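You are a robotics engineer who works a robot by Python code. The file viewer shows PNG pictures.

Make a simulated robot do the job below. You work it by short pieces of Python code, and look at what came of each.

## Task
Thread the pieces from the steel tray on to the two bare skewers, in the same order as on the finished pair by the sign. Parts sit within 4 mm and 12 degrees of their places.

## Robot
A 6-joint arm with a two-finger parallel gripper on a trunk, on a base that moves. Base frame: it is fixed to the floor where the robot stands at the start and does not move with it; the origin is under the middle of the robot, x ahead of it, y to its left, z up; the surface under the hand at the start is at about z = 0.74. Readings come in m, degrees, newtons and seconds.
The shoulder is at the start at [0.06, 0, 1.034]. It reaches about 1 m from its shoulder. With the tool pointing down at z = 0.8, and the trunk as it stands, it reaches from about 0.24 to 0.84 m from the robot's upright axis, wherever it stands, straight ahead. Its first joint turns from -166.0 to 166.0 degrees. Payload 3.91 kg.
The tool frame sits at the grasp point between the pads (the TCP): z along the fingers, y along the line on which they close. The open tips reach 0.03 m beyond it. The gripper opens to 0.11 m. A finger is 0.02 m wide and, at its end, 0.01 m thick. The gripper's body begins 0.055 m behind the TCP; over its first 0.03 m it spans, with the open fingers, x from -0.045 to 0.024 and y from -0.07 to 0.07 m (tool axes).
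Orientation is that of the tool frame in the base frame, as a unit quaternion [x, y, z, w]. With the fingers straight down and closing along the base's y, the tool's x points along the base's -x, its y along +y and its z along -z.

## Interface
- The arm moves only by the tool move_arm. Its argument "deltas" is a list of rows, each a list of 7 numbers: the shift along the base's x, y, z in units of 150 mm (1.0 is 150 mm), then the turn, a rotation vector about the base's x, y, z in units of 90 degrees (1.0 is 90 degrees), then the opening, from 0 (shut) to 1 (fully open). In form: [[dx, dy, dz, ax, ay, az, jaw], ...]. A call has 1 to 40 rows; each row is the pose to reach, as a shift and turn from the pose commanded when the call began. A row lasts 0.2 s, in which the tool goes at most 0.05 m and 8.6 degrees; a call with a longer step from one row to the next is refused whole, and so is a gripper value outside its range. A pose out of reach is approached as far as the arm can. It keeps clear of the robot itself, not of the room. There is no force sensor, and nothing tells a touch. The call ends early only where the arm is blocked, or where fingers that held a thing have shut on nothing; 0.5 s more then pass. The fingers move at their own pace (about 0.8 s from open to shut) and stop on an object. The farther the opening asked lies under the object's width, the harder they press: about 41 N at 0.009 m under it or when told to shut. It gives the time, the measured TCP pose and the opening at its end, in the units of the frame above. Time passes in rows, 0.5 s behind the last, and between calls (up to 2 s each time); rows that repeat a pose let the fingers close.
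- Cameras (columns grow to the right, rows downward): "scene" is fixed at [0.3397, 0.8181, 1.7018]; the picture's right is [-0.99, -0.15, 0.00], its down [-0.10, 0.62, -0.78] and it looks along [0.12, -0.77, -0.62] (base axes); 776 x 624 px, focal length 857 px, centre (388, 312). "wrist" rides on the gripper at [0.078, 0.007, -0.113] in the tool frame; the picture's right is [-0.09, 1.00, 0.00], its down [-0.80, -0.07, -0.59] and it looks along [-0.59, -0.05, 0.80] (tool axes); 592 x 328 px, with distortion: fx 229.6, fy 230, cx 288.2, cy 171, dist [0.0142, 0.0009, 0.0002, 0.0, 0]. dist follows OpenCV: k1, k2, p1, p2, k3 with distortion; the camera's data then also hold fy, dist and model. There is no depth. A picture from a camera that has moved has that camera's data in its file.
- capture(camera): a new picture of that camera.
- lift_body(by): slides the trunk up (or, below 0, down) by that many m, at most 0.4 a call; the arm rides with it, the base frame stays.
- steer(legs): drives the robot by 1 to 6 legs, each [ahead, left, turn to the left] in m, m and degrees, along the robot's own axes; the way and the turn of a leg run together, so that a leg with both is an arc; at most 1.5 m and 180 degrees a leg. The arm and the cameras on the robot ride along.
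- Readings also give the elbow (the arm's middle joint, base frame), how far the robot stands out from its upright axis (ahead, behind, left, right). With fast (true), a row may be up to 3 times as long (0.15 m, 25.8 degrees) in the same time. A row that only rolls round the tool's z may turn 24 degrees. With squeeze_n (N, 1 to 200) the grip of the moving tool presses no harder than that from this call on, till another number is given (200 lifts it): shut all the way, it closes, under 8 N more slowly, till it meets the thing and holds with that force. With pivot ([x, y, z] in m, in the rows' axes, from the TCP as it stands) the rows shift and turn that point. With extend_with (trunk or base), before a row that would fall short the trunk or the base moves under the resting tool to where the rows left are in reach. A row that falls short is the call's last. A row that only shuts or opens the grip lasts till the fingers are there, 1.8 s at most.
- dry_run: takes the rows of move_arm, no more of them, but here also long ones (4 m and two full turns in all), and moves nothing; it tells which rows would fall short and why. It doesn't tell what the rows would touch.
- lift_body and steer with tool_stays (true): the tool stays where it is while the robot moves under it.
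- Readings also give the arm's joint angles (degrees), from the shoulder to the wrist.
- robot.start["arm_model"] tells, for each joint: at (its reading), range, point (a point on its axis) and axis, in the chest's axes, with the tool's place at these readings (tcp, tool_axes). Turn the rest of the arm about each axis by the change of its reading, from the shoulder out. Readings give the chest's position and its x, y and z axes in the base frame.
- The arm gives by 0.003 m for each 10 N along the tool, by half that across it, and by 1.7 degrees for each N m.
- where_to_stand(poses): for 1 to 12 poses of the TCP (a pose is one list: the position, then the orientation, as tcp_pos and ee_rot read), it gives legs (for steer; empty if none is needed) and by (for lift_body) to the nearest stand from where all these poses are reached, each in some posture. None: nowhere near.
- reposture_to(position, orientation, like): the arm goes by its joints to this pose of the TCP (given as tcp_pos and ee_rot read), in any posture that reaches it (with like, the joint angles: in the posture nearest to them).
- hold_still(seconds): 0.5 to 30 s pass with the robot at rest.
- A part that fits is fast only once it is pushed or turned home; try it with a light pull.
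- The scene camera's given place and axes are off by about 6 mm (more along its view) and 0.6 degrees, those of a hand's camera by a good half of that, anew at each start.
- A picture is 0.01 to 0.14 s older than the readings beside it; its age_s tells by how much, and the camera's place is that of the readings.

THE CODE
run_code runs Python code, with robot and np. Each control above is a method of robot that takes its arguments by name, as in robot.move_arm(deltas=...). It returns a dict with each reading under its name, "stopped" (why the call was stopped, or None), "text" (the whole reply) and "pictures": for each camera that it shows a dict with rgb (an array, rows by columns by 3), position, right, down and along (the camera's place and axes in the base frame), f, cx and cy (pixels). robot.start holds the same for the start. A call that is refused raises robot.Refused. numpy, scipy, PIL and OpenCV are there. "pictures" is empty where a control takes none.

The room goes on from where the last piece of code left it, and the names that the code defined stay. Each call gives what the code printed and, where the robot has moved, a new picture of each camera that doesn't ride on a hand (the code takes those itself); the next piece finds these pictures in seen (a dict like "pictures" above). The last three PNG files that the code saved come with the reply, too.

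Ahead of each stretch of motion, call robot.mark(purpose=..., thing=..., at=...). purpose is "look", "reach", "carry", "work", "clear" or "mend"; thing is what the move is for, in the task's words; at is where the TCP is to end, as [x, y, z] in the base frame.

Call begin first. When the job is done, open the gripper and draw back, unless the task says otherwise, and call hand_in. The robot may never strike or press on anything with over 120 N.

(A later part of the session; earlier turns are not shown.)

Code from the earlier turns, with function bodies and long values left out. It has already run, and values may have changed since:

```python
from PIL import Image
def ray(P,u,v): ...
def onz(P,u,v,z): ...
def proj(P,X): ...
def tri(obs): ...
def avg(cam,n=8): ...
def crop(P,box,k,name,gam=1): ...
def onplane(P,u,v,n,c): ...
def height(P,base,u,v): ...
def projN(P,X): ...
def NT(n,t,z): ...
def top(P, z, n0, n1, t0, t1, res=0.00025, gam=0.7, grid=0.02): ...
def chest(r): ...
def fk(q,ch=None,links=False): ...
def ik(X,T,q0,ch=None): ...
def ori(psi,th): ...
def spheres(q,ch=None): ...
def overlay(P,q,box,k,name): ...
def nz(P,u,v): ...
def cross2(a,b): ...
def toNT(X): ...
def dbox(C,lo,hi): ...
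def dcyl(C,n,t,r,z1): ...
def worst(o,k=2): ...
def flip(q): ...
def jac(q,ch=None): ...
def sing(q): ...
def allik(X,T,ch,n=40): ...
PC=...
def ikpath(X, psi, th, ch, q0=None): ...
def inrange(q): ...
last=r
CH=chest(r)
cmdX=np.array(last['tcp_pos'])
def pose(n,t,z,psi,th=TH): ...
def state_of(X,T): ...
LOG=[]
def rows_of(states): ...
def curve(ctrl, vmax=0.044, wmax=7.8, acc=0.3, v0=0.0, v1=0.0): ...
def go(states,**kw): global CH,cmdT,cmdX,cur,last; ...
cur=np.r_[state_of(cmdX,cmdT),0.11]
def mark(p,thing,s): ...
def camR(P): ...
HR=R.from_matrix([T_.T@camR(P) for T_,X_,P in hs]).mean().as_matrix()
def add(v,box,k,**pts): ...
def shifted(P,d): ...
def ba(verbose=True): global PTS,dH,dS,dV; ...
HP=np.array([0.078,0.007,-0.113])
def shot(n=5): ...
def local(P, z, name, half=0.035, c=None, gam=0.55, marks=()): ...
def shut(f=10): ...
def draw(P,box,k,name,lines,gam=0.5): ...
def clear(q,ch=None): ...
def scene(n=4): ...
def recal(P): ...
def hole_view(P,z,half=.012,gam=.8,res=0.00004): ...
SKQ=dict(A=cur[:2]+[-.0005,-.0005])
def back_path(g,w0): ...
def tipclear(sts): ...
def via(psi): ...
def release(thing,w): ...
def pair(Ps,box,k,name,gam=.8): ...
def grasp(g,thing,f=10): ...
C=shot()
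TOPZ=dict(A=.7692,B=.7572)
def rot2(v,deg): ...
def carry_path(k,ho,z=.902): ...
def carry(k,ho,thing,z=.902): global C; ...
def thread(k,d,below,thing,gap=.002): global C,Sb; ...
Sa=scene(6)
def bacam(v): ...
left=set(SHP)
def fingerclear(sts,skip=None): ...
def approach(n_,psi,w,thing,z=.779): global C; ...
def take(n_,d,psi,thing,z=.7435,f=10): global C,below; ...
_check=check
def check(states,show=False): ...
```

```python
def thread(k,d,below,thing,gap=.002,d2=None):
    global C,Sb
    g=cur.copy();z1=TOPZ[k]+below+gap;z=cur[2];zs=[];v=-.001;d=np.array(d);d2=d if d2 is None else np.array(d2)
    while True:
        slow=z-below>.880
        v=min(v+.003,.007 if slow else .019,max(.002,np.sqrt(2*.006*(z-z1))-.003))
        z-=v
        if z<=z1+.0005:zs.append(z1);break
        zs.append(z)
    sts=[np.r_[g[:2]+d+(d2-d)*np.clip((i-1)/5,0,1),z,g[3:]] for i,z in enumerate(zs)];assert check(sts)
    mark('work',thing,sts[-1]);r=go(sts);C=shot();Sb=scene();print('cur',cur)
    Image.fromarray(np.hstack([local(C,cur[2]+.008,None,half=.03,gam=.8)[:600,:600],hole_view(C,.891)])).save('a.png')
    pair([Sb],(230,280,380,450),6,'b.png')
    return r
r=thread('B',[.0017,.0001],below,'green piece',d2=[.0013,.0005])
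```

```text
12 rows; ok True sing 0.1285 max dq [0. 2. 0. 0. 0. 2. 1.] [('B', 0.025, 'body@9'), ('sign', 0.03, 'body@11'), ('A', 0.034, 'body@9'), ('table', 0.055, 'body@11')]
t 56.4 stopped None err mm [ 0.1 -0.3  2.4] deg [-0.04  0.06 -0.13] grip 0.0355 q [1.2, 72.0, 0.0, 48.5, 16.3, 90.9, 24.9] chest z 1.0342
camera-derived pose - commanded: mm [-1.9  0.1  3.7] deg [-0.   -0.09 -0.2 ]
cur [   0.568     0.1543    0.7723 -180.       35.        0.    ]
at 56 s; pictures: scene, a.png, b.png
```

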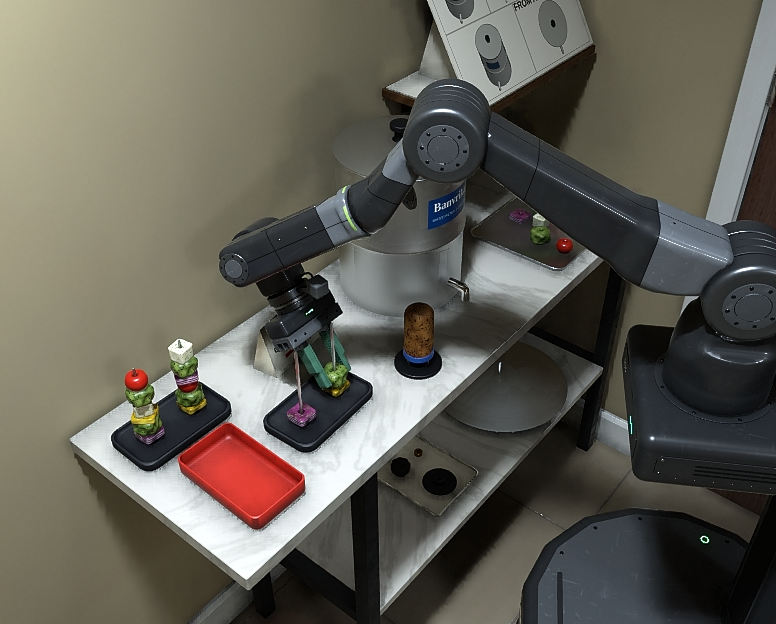

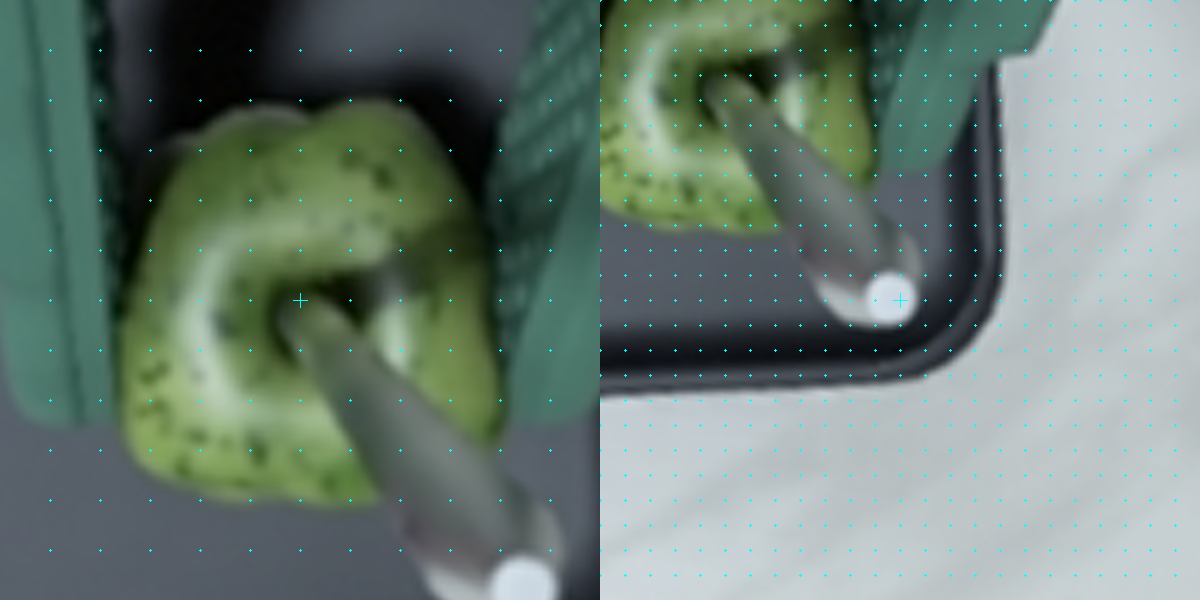

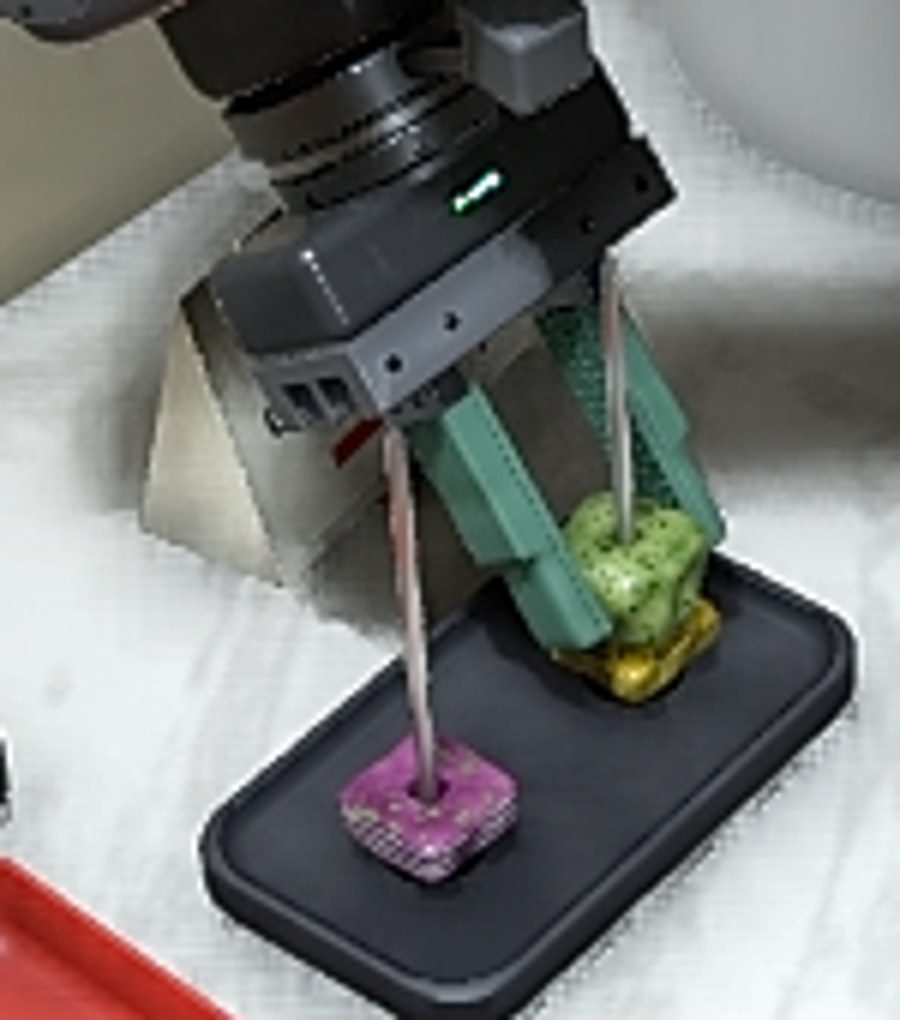

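```python
def letgo(k,thing,w):
    global Sa
    r=release(thing,w);Sa=scene(6)
    pair([Sb,Sa],(305,310,365,410) if k=='B' else (270,340,330,440),9,'c.png')
    Image.open('c.png').save('rel.png')
letgo('B','green piece',.047)
def headings(n_,w,ps):
    for psi in ps:
        X,T=pose(*PC[n_][:2],.78,psi);q,e=ikpath(X,psi,35,CH);o=clear(q);o.pop('table')
        print(n_,psi,e<1e-5 and inrange(q),sing(q),worst(o,1),fingerclear([[*PC[n_][:2],.7445,psi,35,w]],n_)[:3])
headings('red1',.04,(-150,-135,-120,-105,-90,-60,0,10,20,30,45,60))
```

```text
t 57.2 stopped None err mm [-0.1 -2.1  2.2] deg [ 0.03  0.11 -0.3 ] grip 0.0474 q [1.3, 72.0, 0.0, 48.4, 16.3, 90.9, 24.8] chest z 1.0342
red1 -150 True 0.1351 [('shelf', -0.009, 'flange')] [('g1', 3.7), ('rim', 4.5), ('whi1', 35.1)]
red1 -135 True 0.1211 [('shelf', 0.002, 'flange')] [('g1', -0.6), ('rim', 1.9), ('whi1', 38.0)]
red1 -120 True 0.0981 [('shelf', 0.026, 'flange')] [('g1', -3.0), ('rim', 0.0), ('whi1', 41.3)]
red1 -105 True 0.0737 [('filt', 0.053, 'flange')] [('g1', -2.5), ('rim', 0.0), ('whi1', 43.1)]
red1 -90 True 0.0589 [('filt', 0.078, 'flange')] [('rim', 0.0), ('g1', 1.3), ('whi1', 45.3)]
red1 -60 True 0.0602 [('filt', 0.121, 'body')] [('rim', 0.0), ('g1', 4.1), ('whi1', 54.7)]
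red1 0 True 0.0591 [('shelf', 0.135, 'cam')] [('rim', 15.2), ('g1', 21.8), ('whi1', 55.9)]
red1 10 True 0.0768 [('shelf', 0.134, 'cam')] [('rim', 10.9), ('g1', 17.7), ('whi1', 51.4)]
red1 20 True 0.0952 [('shelf', 0.132, 'cam')] [('rim', 7.5), ('g1', 14.0), ('whi1', 47.8)]
red1 30 True 0.1137 [('shelf', 0.13, 'cam')] [('rim', 3.7), ('g1', 10.0), ('whi1', 45.6)]
red1 45 True 0.1392 [('shelf', 0.117, 'wrist')] [('rim', 0.5), ('g1', 2.6), ('whi1', 43.8)]
red1 60 True 0.1544 [('shelf', 0.091, 'wrist')] [('rim', 0.0), ('g1', 0.8), ('whi1', 41.5)]
at 57 s; pictures: scene, c.png, rel.png
```

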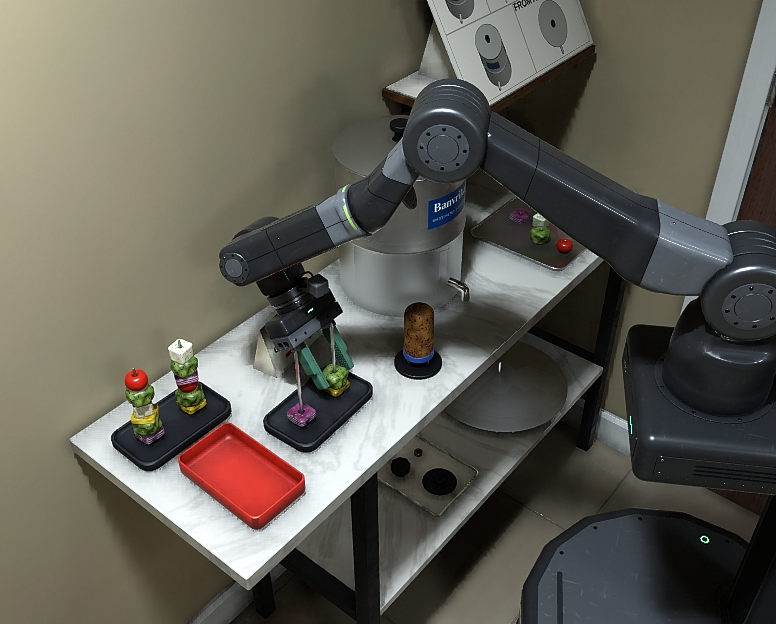

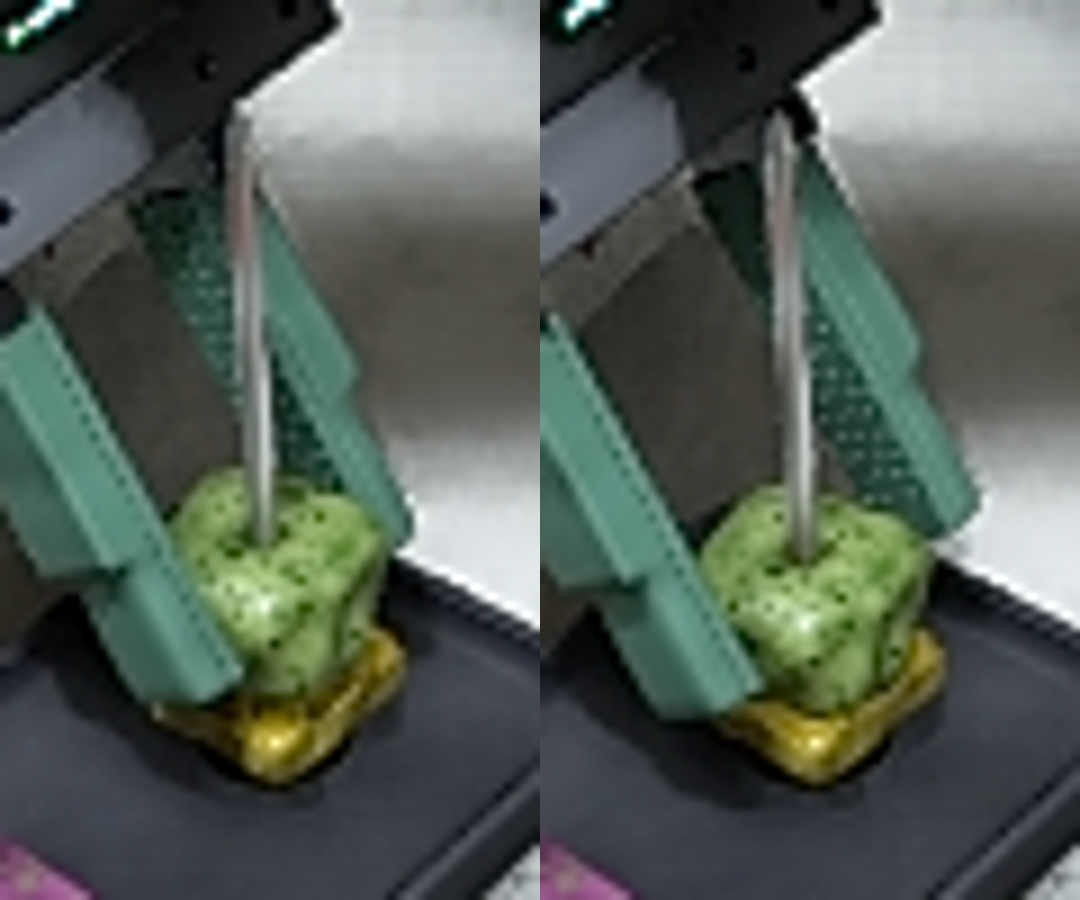

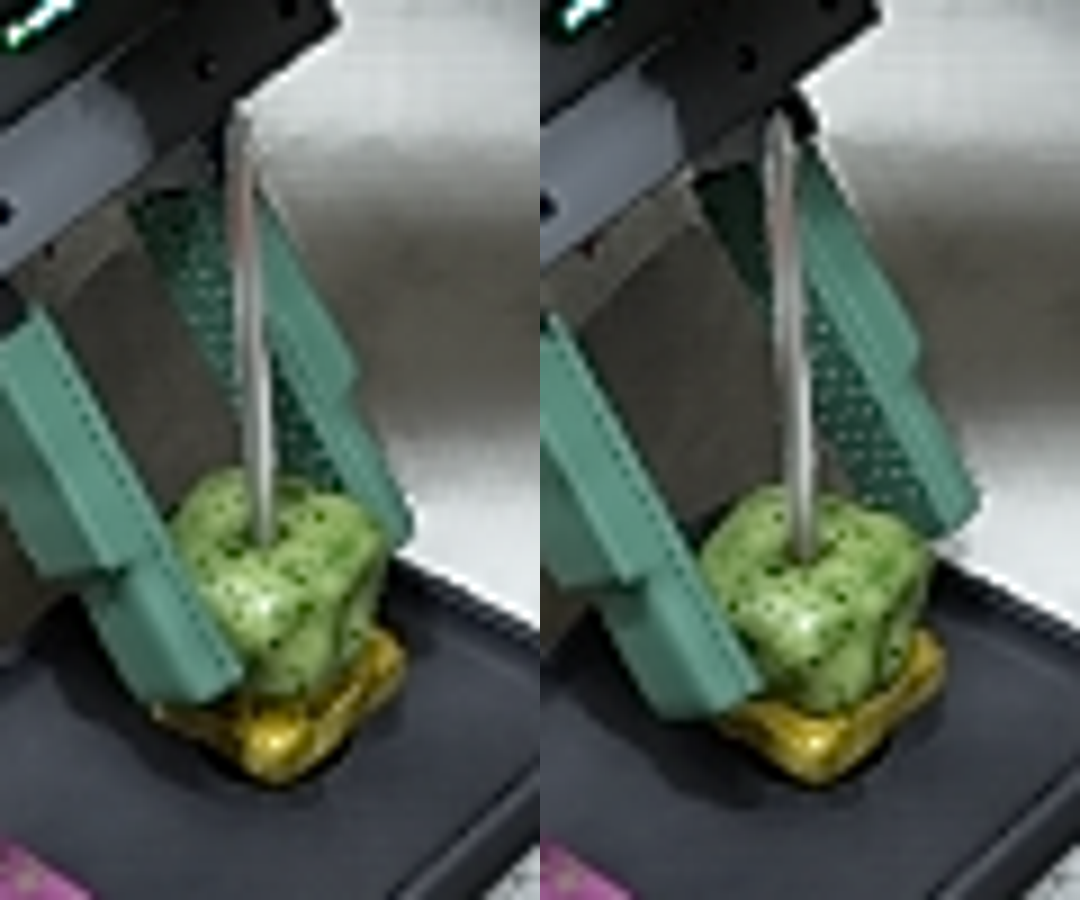

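```python
TOPZ['B']=.795;SKQ['B']=np.array([.5675,.1545])
def letgo(k,thing,w):
    global Sa
    r=release(thing,w);Sa=scene(6)
    pair([Sb,Sa],(305,310,365,410) if k=='B' else (270,340,330,440),8,'c.png')
approach('red1',18,.042,'tomato',z=.776)
```

```text
30 rows; ok True sing 0.0912 max dq [6. 6. 0. 7. 3. 4. 4.] [('B', 0.025, 'body@0'), ('sign', 0.034, 'body@0'), ('A', 0.034, 'body@0'), ('filt', 0.049, 'body@13')]
tips 0.0213 way [('red1', 15.3), ('g1', 24.8), ('rim', 28.9), ('whi1', 51.9)] grip [('red1', 5.6), ('rim', 8.2), ('g1', 14.8), ('whi1', 47.9)]
t 64.4 stopped None err mm [ 2.9 -1.3 -1. ] deg [ 0.38 -0.08  0.3 ] grip 0.0414 q [77.1, 54.0, 0.0, 89.7, 60.9, 36.7, 64.4] chest z 1.0347
camera-derived pose - commanded: mm [ 2.2 -0.1  0.9] deg [ 0.27 -0.01  0.09]
cur [ 0.4857 -0.4247  0.776  18.     35.      0.042 ]
at 64 s; pictures: scene, a.png, b.png
```

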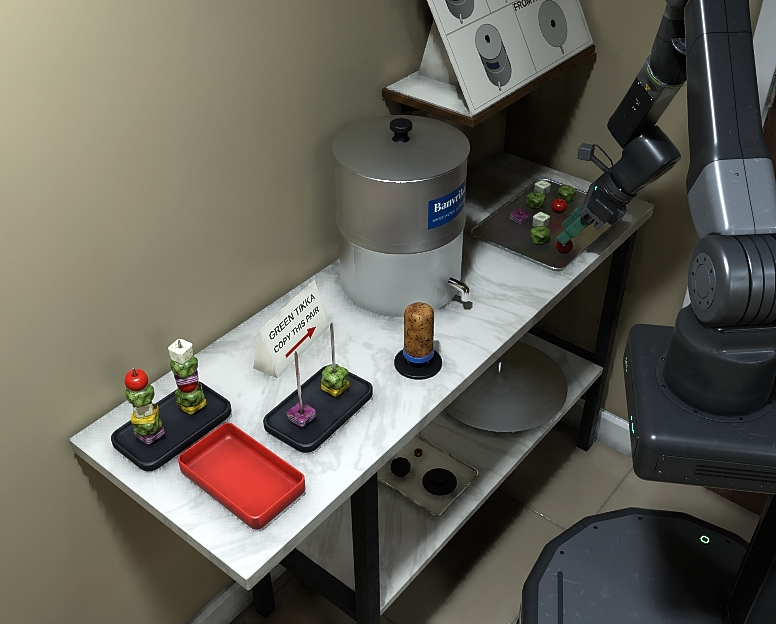

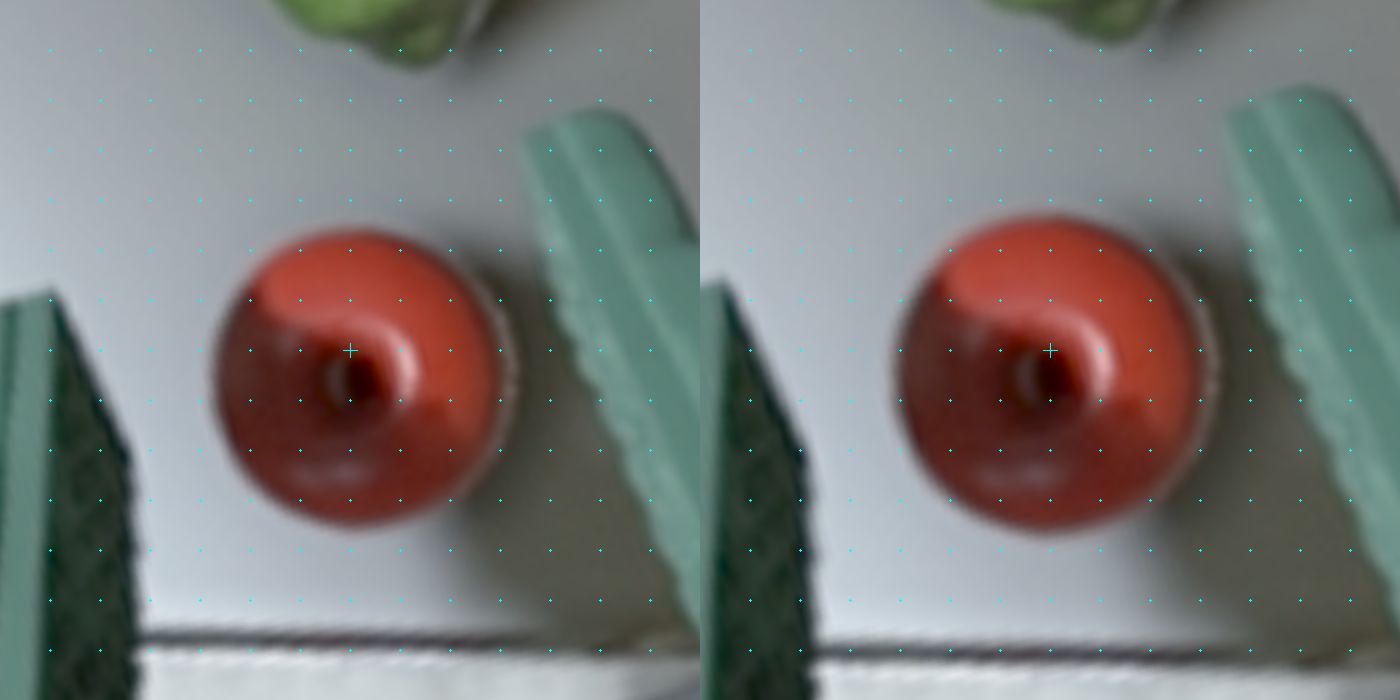

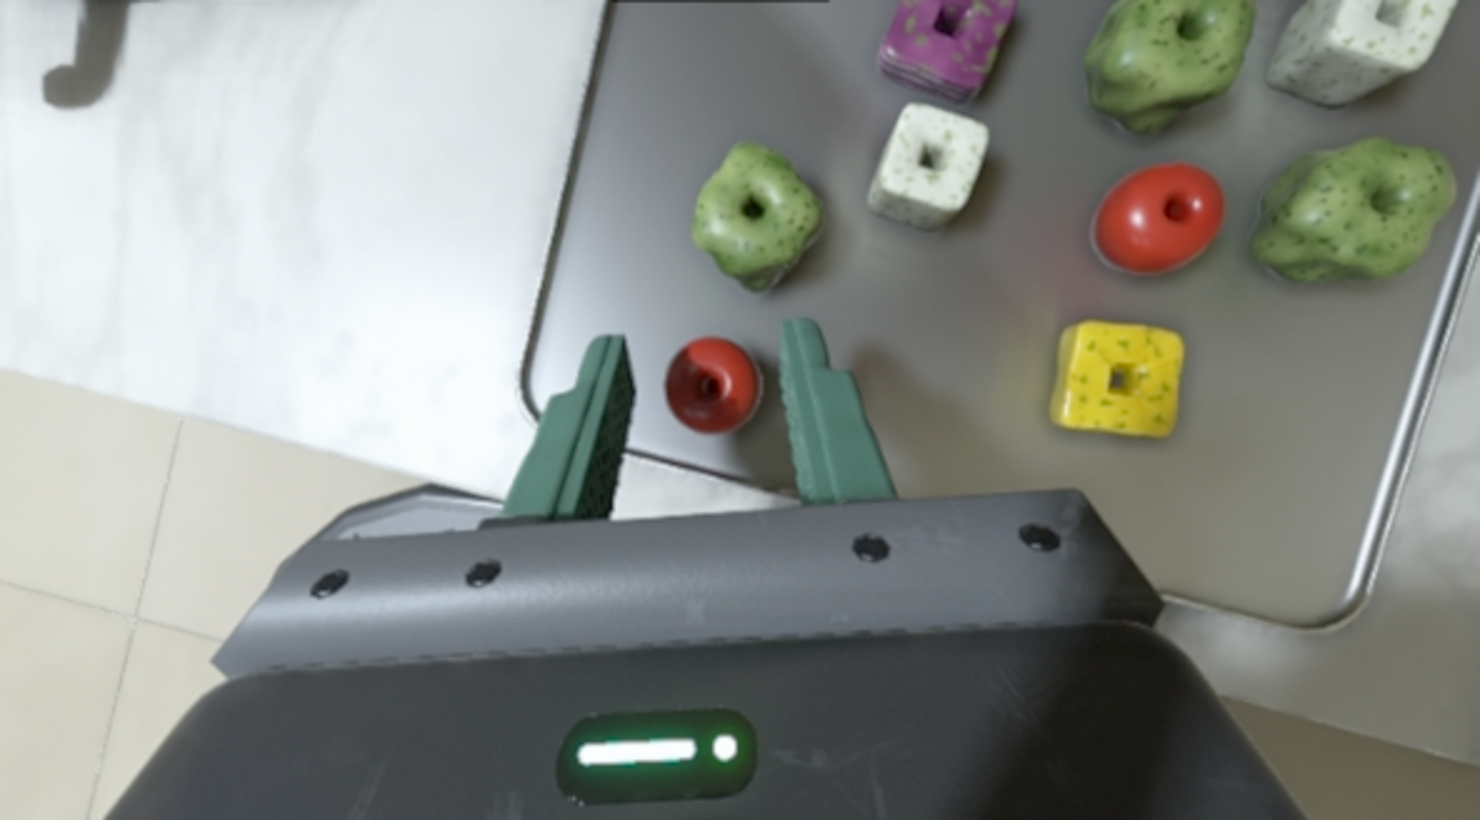

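```python
take('red1',[-.0008,-.0009],18,'tomato',z=.744)
```

```text
5 rows; ok True sing 0.0868 max dq [0. 2. 0. 0. 1. 0. 2.] [('table', 0.026, 'body@3'), ('shelf', 0.135, 'cam@0'), ('wall', 0.183, 'wrist@3'), ('f_filt', 0.185, 'finger@0')]
t 66.9 stopped None err mm [ 0.1  0.5 -0.2] deg [ 0.13 -0.07 -0.13] grip 0.0301 q [77.8, 58.1, 0.0, 88.9, 64.9, 35.3, 59.0] chest z 1.0347
camera-derived pose - commanded: mm [-0.5  1.6  0.5] deg [ 0.15  0.05 -0.17]
below 0.0021
at 67 s; pictures: scene, a.png
```

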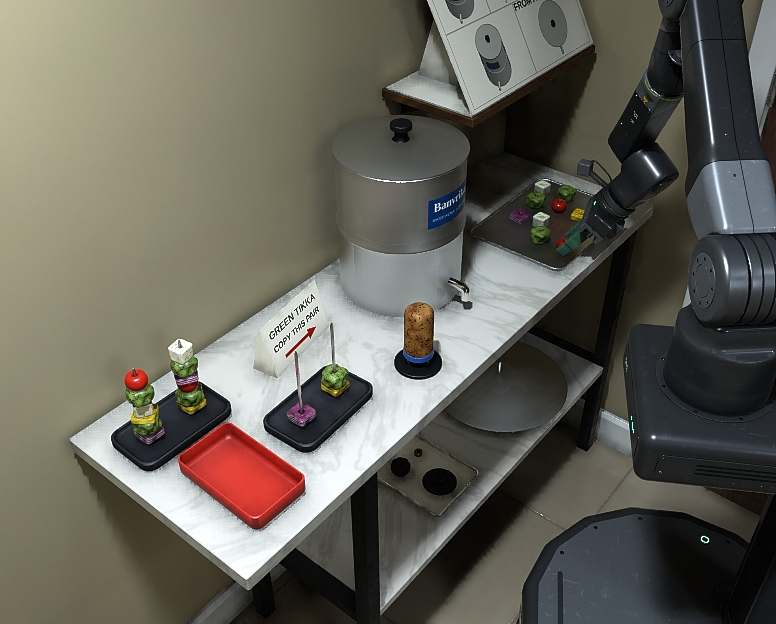

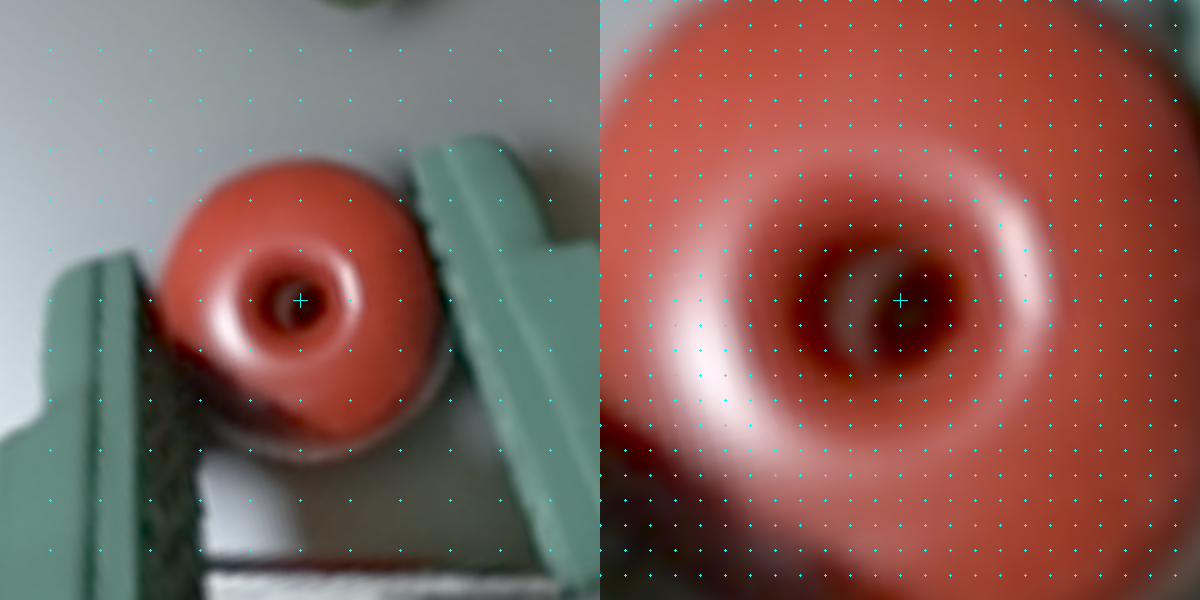

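```python
carry('B',[-.0001,.0007],'tomato')
```

```text
28 rows; ok True sing 0.0875 max dq [6. 5. 0. 6. 3. 4. 4.] [('table', 0.033, 'body@0'), ('filt', 0.048, 'body@16'), ('f_candle', 0.064, 'finger@18'), ('B', 0.091, 'body@27')]
tips 0.0173
t 73.5 stopped None err mm [ 0.  -2.2  0.4] deg [-0.14  0.03 -0.1 ] grip 0.0301 q [1.1, 60.9, 0.0, 48.5, 16.4, 101.4, 28.0] chest z 1.0346
camera-derived pose - commanded: mm [-1.3 -1.9  1.6] deg [-0.2  -0.04 -0.03]
cur [  0.5676   0.1552   0.902  180.      35.       0.    ]
at 73 s; pictures: scene, a.png, b.png
```

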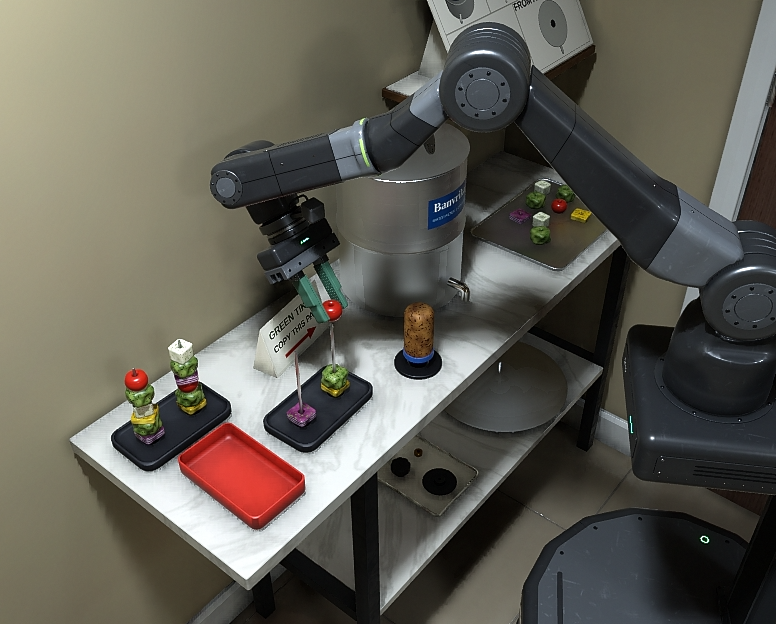

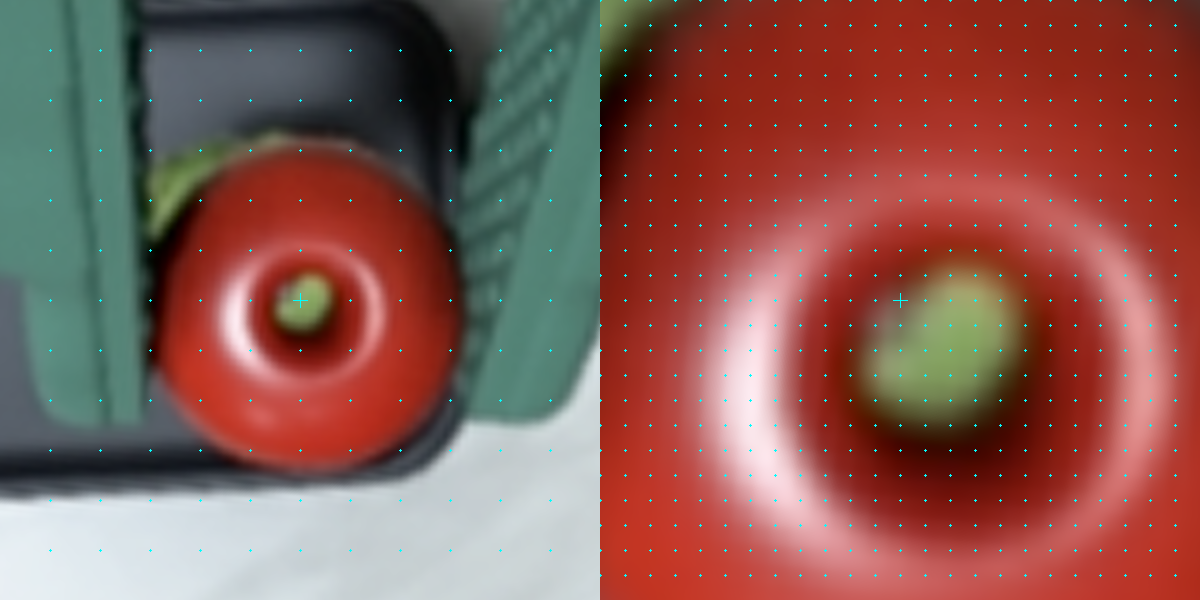

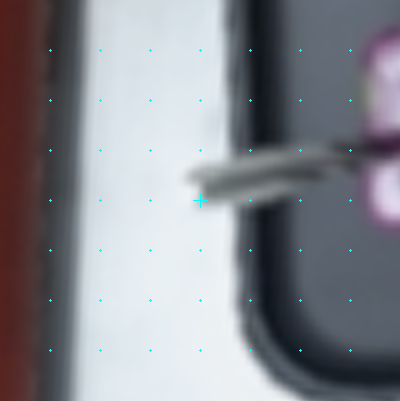

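```python
r=thread('B',[.0001,.0007],below,'tomato',gap=.0015,d2=[.0001,-.0004])
```

```text
11 rows; ok True sing 0.1296 max dq [0. 2. 0. 1. 0. 2. 0.] [('B', 0.025, 'body@10'), ('A', 0.034, 'body@10'), ('sign', 0.043, 'body@10'), ('table', 0.081, 'body@10')]
t 76.1 stopped None err mm [0.5 0.2 0.7] deg [-0.17  0.25  0.03] grip 0.0301 q [1.1, 69.8, 0.0, 48.6, 16.2, 93.1, 25.6] chest z 1.0346
camera-derived pose - commanded: mm [-0.6  0.2  2.5] deg [-0.16  0.01 -0.05]
cur [  0.5677   0.1548   0.7986 180.      35.       0.    ]
at 76 s; pictures: scene, a.png, b.png
```

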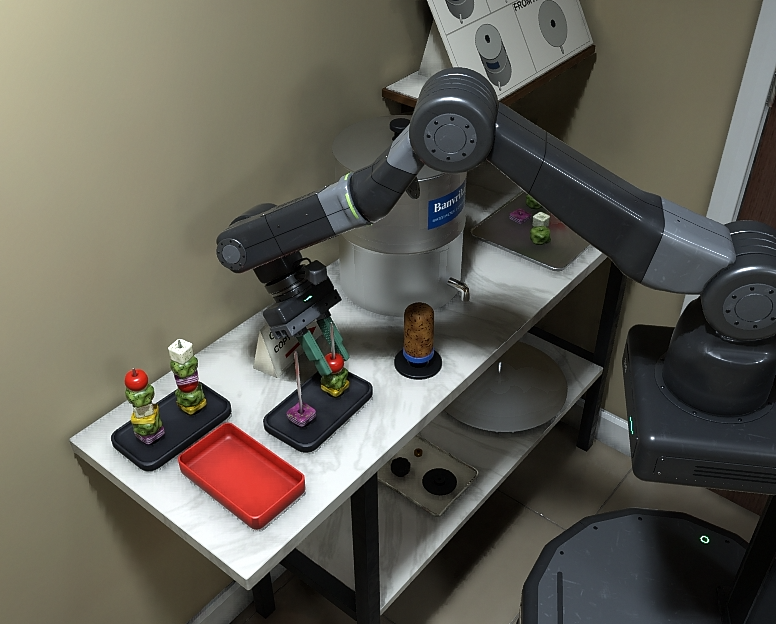

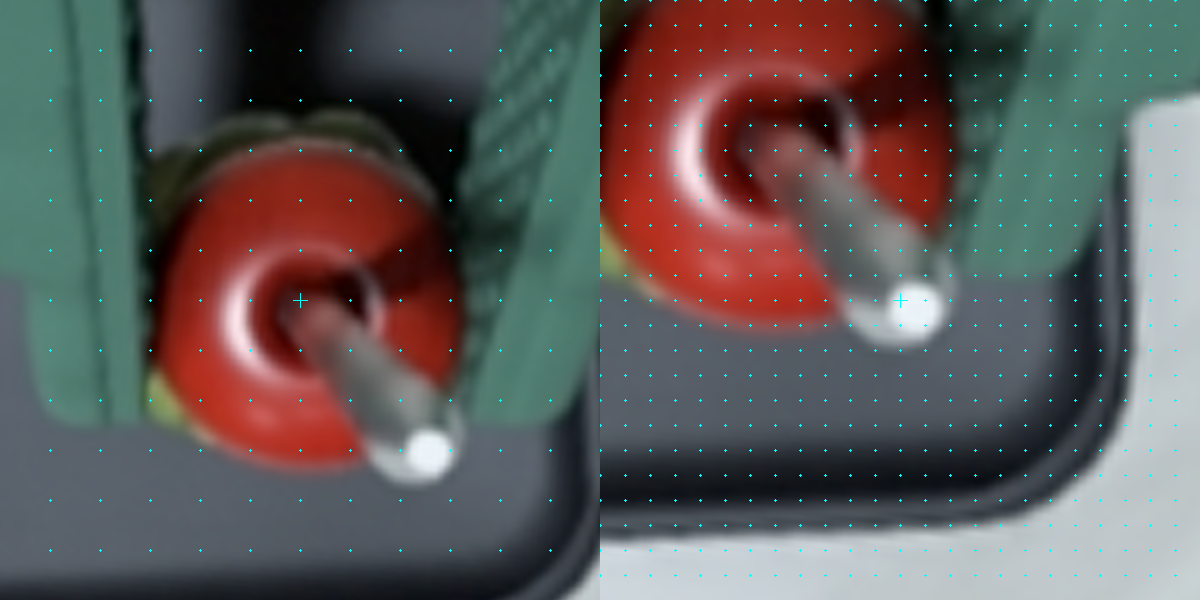

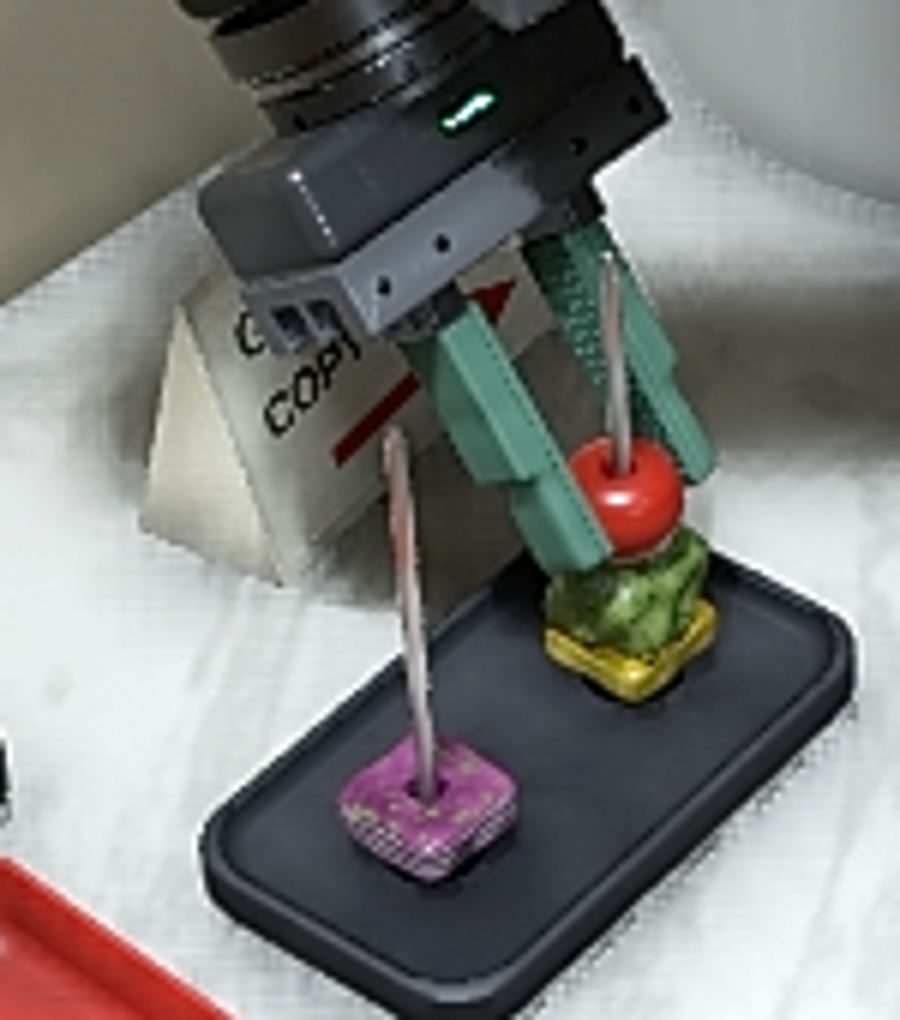

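```python
letgo('B','tomato',.047)
headings('g1',.047,(55,60,65,70))
approach('g1',65,.047,'green piece',z=.777)
```

```text
t 76.6 stopped None err mm [2.4 0.8 0.7] deg [-0.18  0.17 -0.12] grip 0.0474 q [1.1, 69.9, 0.0, 48.3, 16.2, 93.3, 25.6] chest z 1.0346
g1 55 True 0.1484 [('shelf', 0.049, 'wrist')] [('whi1', -2.1), ('rim', 20.4), ('pur1', 29.9)]
g1 60 True 0.1498 [('shelf', 0.04, 'wrist')] [('whi1', -0.5), ('rim', 22.3), ('pur1', 29.8)]
g1 65 True 0.1498 [('shelf', 0.03, 'wrist')] [('whi1', 2.0), ('rim', 24.3), ('pur1', 28.1)]
g1 70 True 0.1488 [('shelf', 0.021, 'wrist')] [('whi1', 4.0), ('pur1', 26.3), ('rim', 26.6)]
25 rows; ok True sing 0.1302 max dq [7. 6. 0. 9. 2. 5. 3.] [('B', 0.026, 'body@0'), ('shelf', 0.03, 'wrist@24'), ('A', 0.034, 'body@0'), ('filt', 0.043, 'body@12')]
tips 0.0211 way [('g1', 10.4), ('whi1', 20.5), ('pur1', 37.6), ('rim', 44.9)] grip [('whi1', 2.1), ('g1', 5.0), ('rim', 24.4), ('pur1', 28.3)]
t 82.5 stopped None err mm [ 1.3 -1.5  2.6] deg [ 0.05 -0.17  0.12] grip 0.0474 q [71.7, 62.9, 0.0, 66.3, 36.8, 66.9, 53.7] chest z 1.0343
camera-derived pose - commanded: mm [-0.4 -0.3  2.1] deg [ 0.07 -0.06  0.07]
cur [ 0.5402 -0.4257  0.777  65.     35.      0.047 ]
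at 83 s; pictures: scene, c.png, a.png, b.png
```

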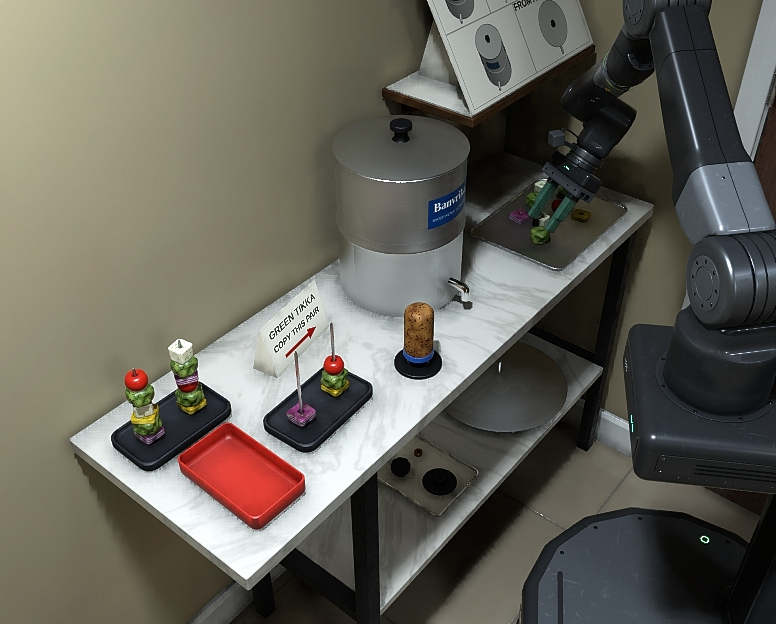

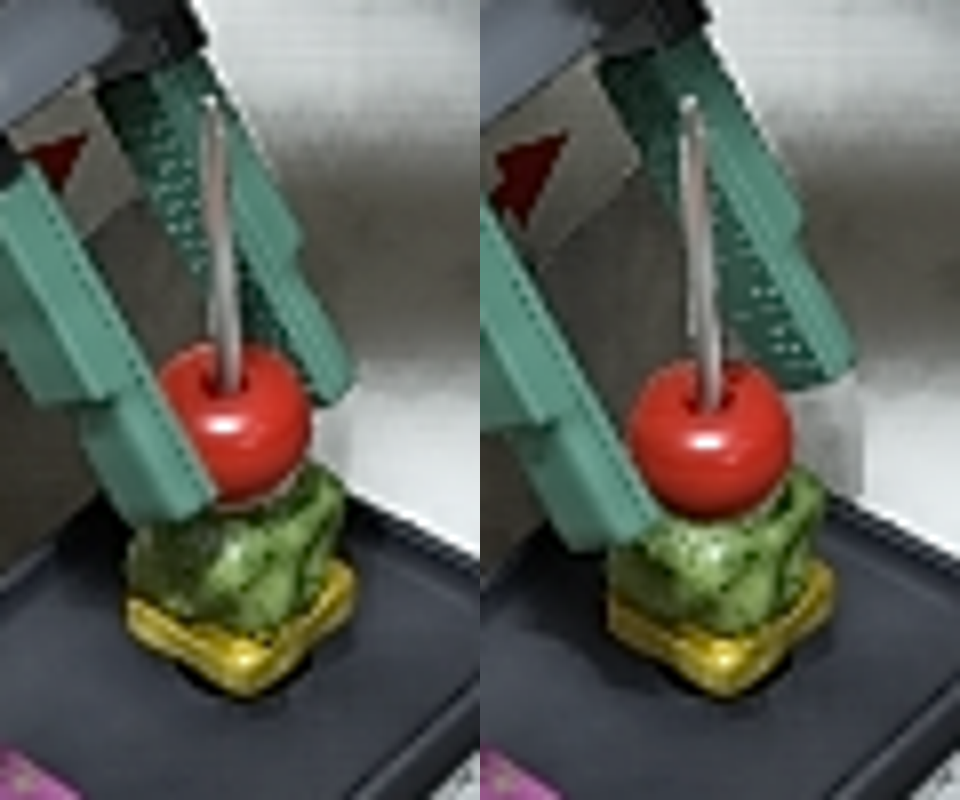

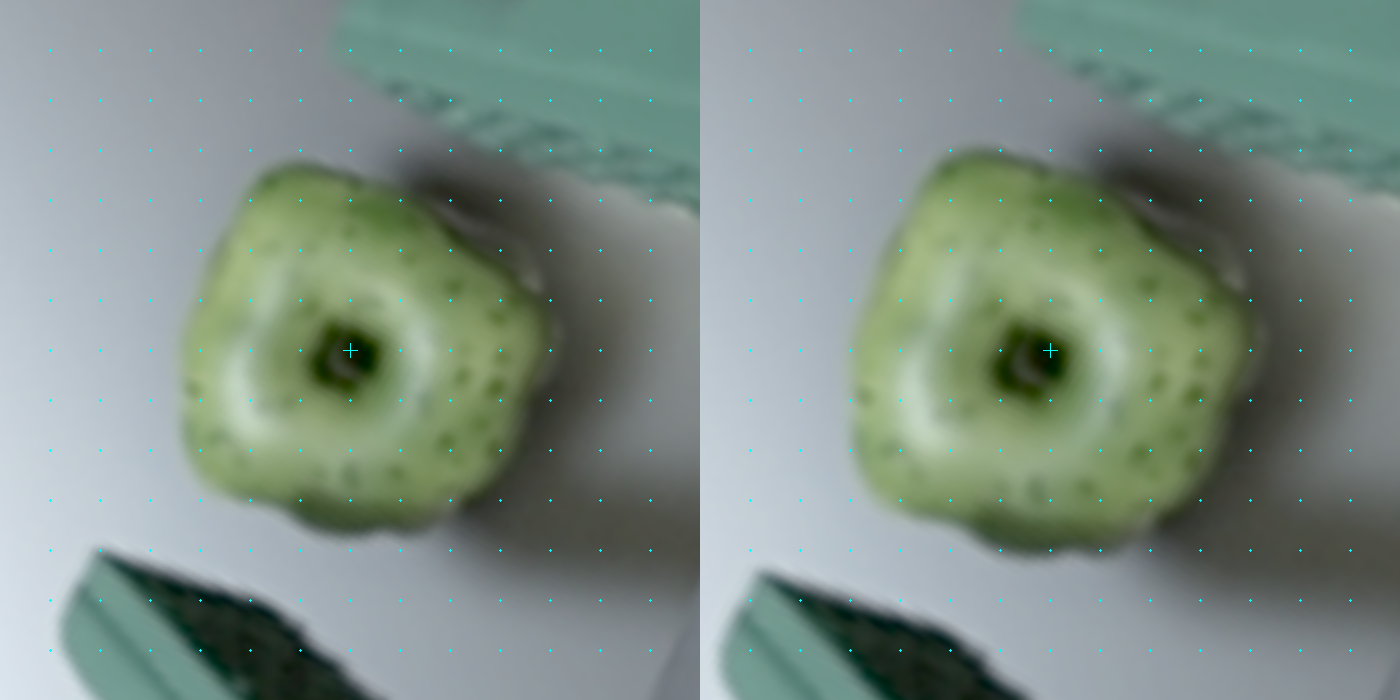

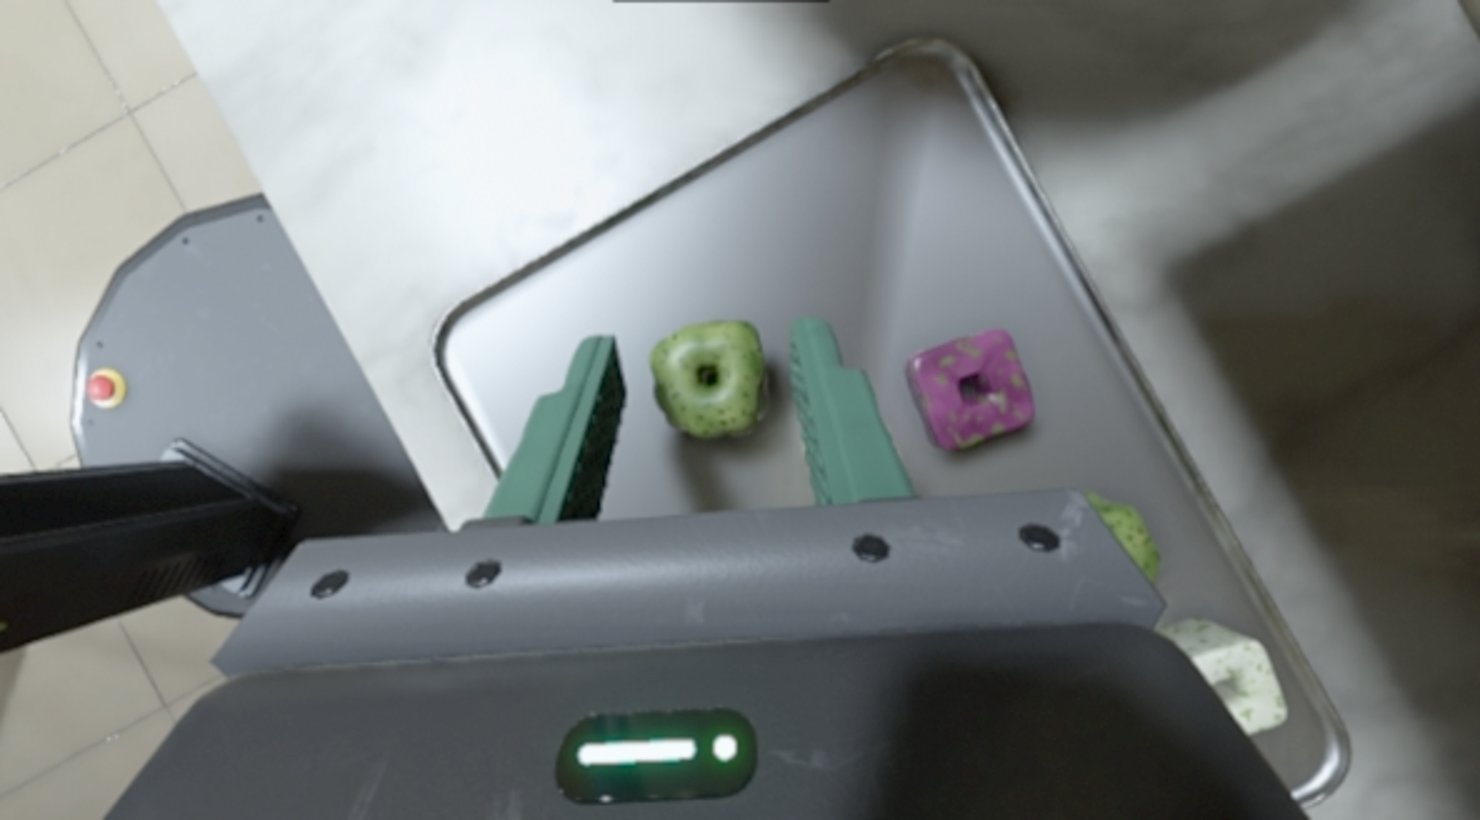

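```python
TOPZ['B']=.8175
take('g1',[.0002,.0004],69,'green piece',z=.7445)
```

```text
6 rows; ok True sing 0.147 max dq [0. 2. 0. 1. 1. 1. 1.] [('shelf', 0.027, 'wrist@1'), ('table', 0.027, 'body@4'), ('wall', 0.115, 'flange@4'), ('f_filt', 0.167, 'finger@4')]
t 85.2 stopped None err mm [-0.9  0.8  1.6] deg [ 0.18 -0.1   0.11] grip 0.0353 q [71.3, 67.1, 0.0, 64.0, 35.9, 67.1, 50.2] chest z 1.0343
camera-derived pose - commanded: mm [-2.1  1.6  1.5] deg [ 0.23  0.09 -0.  ]
below 0.0041
at 85 s; pictures: scene, a.png
```

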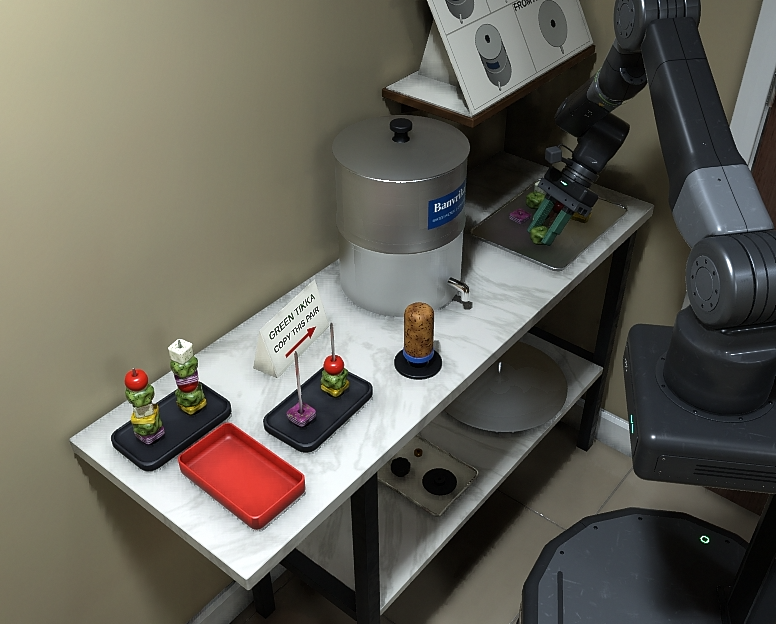

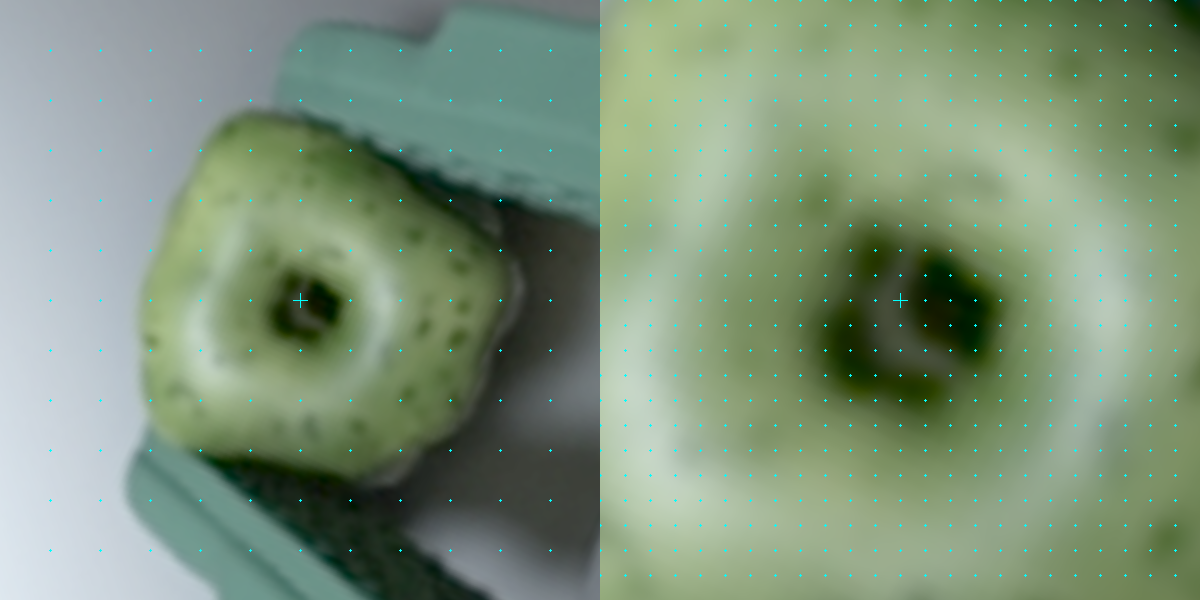

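```python
def carry_path(k,ho,z=.902):
    c=cur.copy();v,pe=via(c[3]);sg=np.sign(pe)
    e=SKQ[k]-rot2(ho,pe-c[3])
    ctrl=[c,[*c[:2],c[2]+.02,*c[3:]],[c[0]-PULL,c[1],.80,*c[3:]],[min(c[0]-PULL,.47),c[1]+.04,.86,c[3],35,0],[*v[0],0],[*v[1],0],
          [e[0]-.02,e[1]-.02,.95,pe-sg*2,35,0],[*e,.925,pe,35,0],[*e,z,pe,35,0]]
    return curve(ctrl,acc=.25)
PULL=.02
carry('A',[-.0006,-.0003],'green piece')
```

```text
24 rows; ok True sing 0.1172 max dq [ 7.  5.  0. 10.  2.  5.  2.] [('shelf', 0.028, 'wrist@1'), ('table', 0.033, 'body@0'), ('filt', 0.043, 'body@12'), ('f_candle', 0.068, 'finger@14')]
tips 0.0174
t 91.0 stopped None err mm [2.8 0.  0.5] deg [ 0.1   0.1  -0.06] grip 0.0357 q [-4.5, 65.5, 0.0, 38.4, 19.9, 104.9, 35.1] chest z 1.0345
camera-derived pose - commanded: mm [0.5 1.1 2. ] deg [ 0.05 -0.11 -0.22]
cur [  0.5633   0.2341   0.902  180.      35.       0.    ]
at 91 s; pictures: scene, a.png, b.png
```

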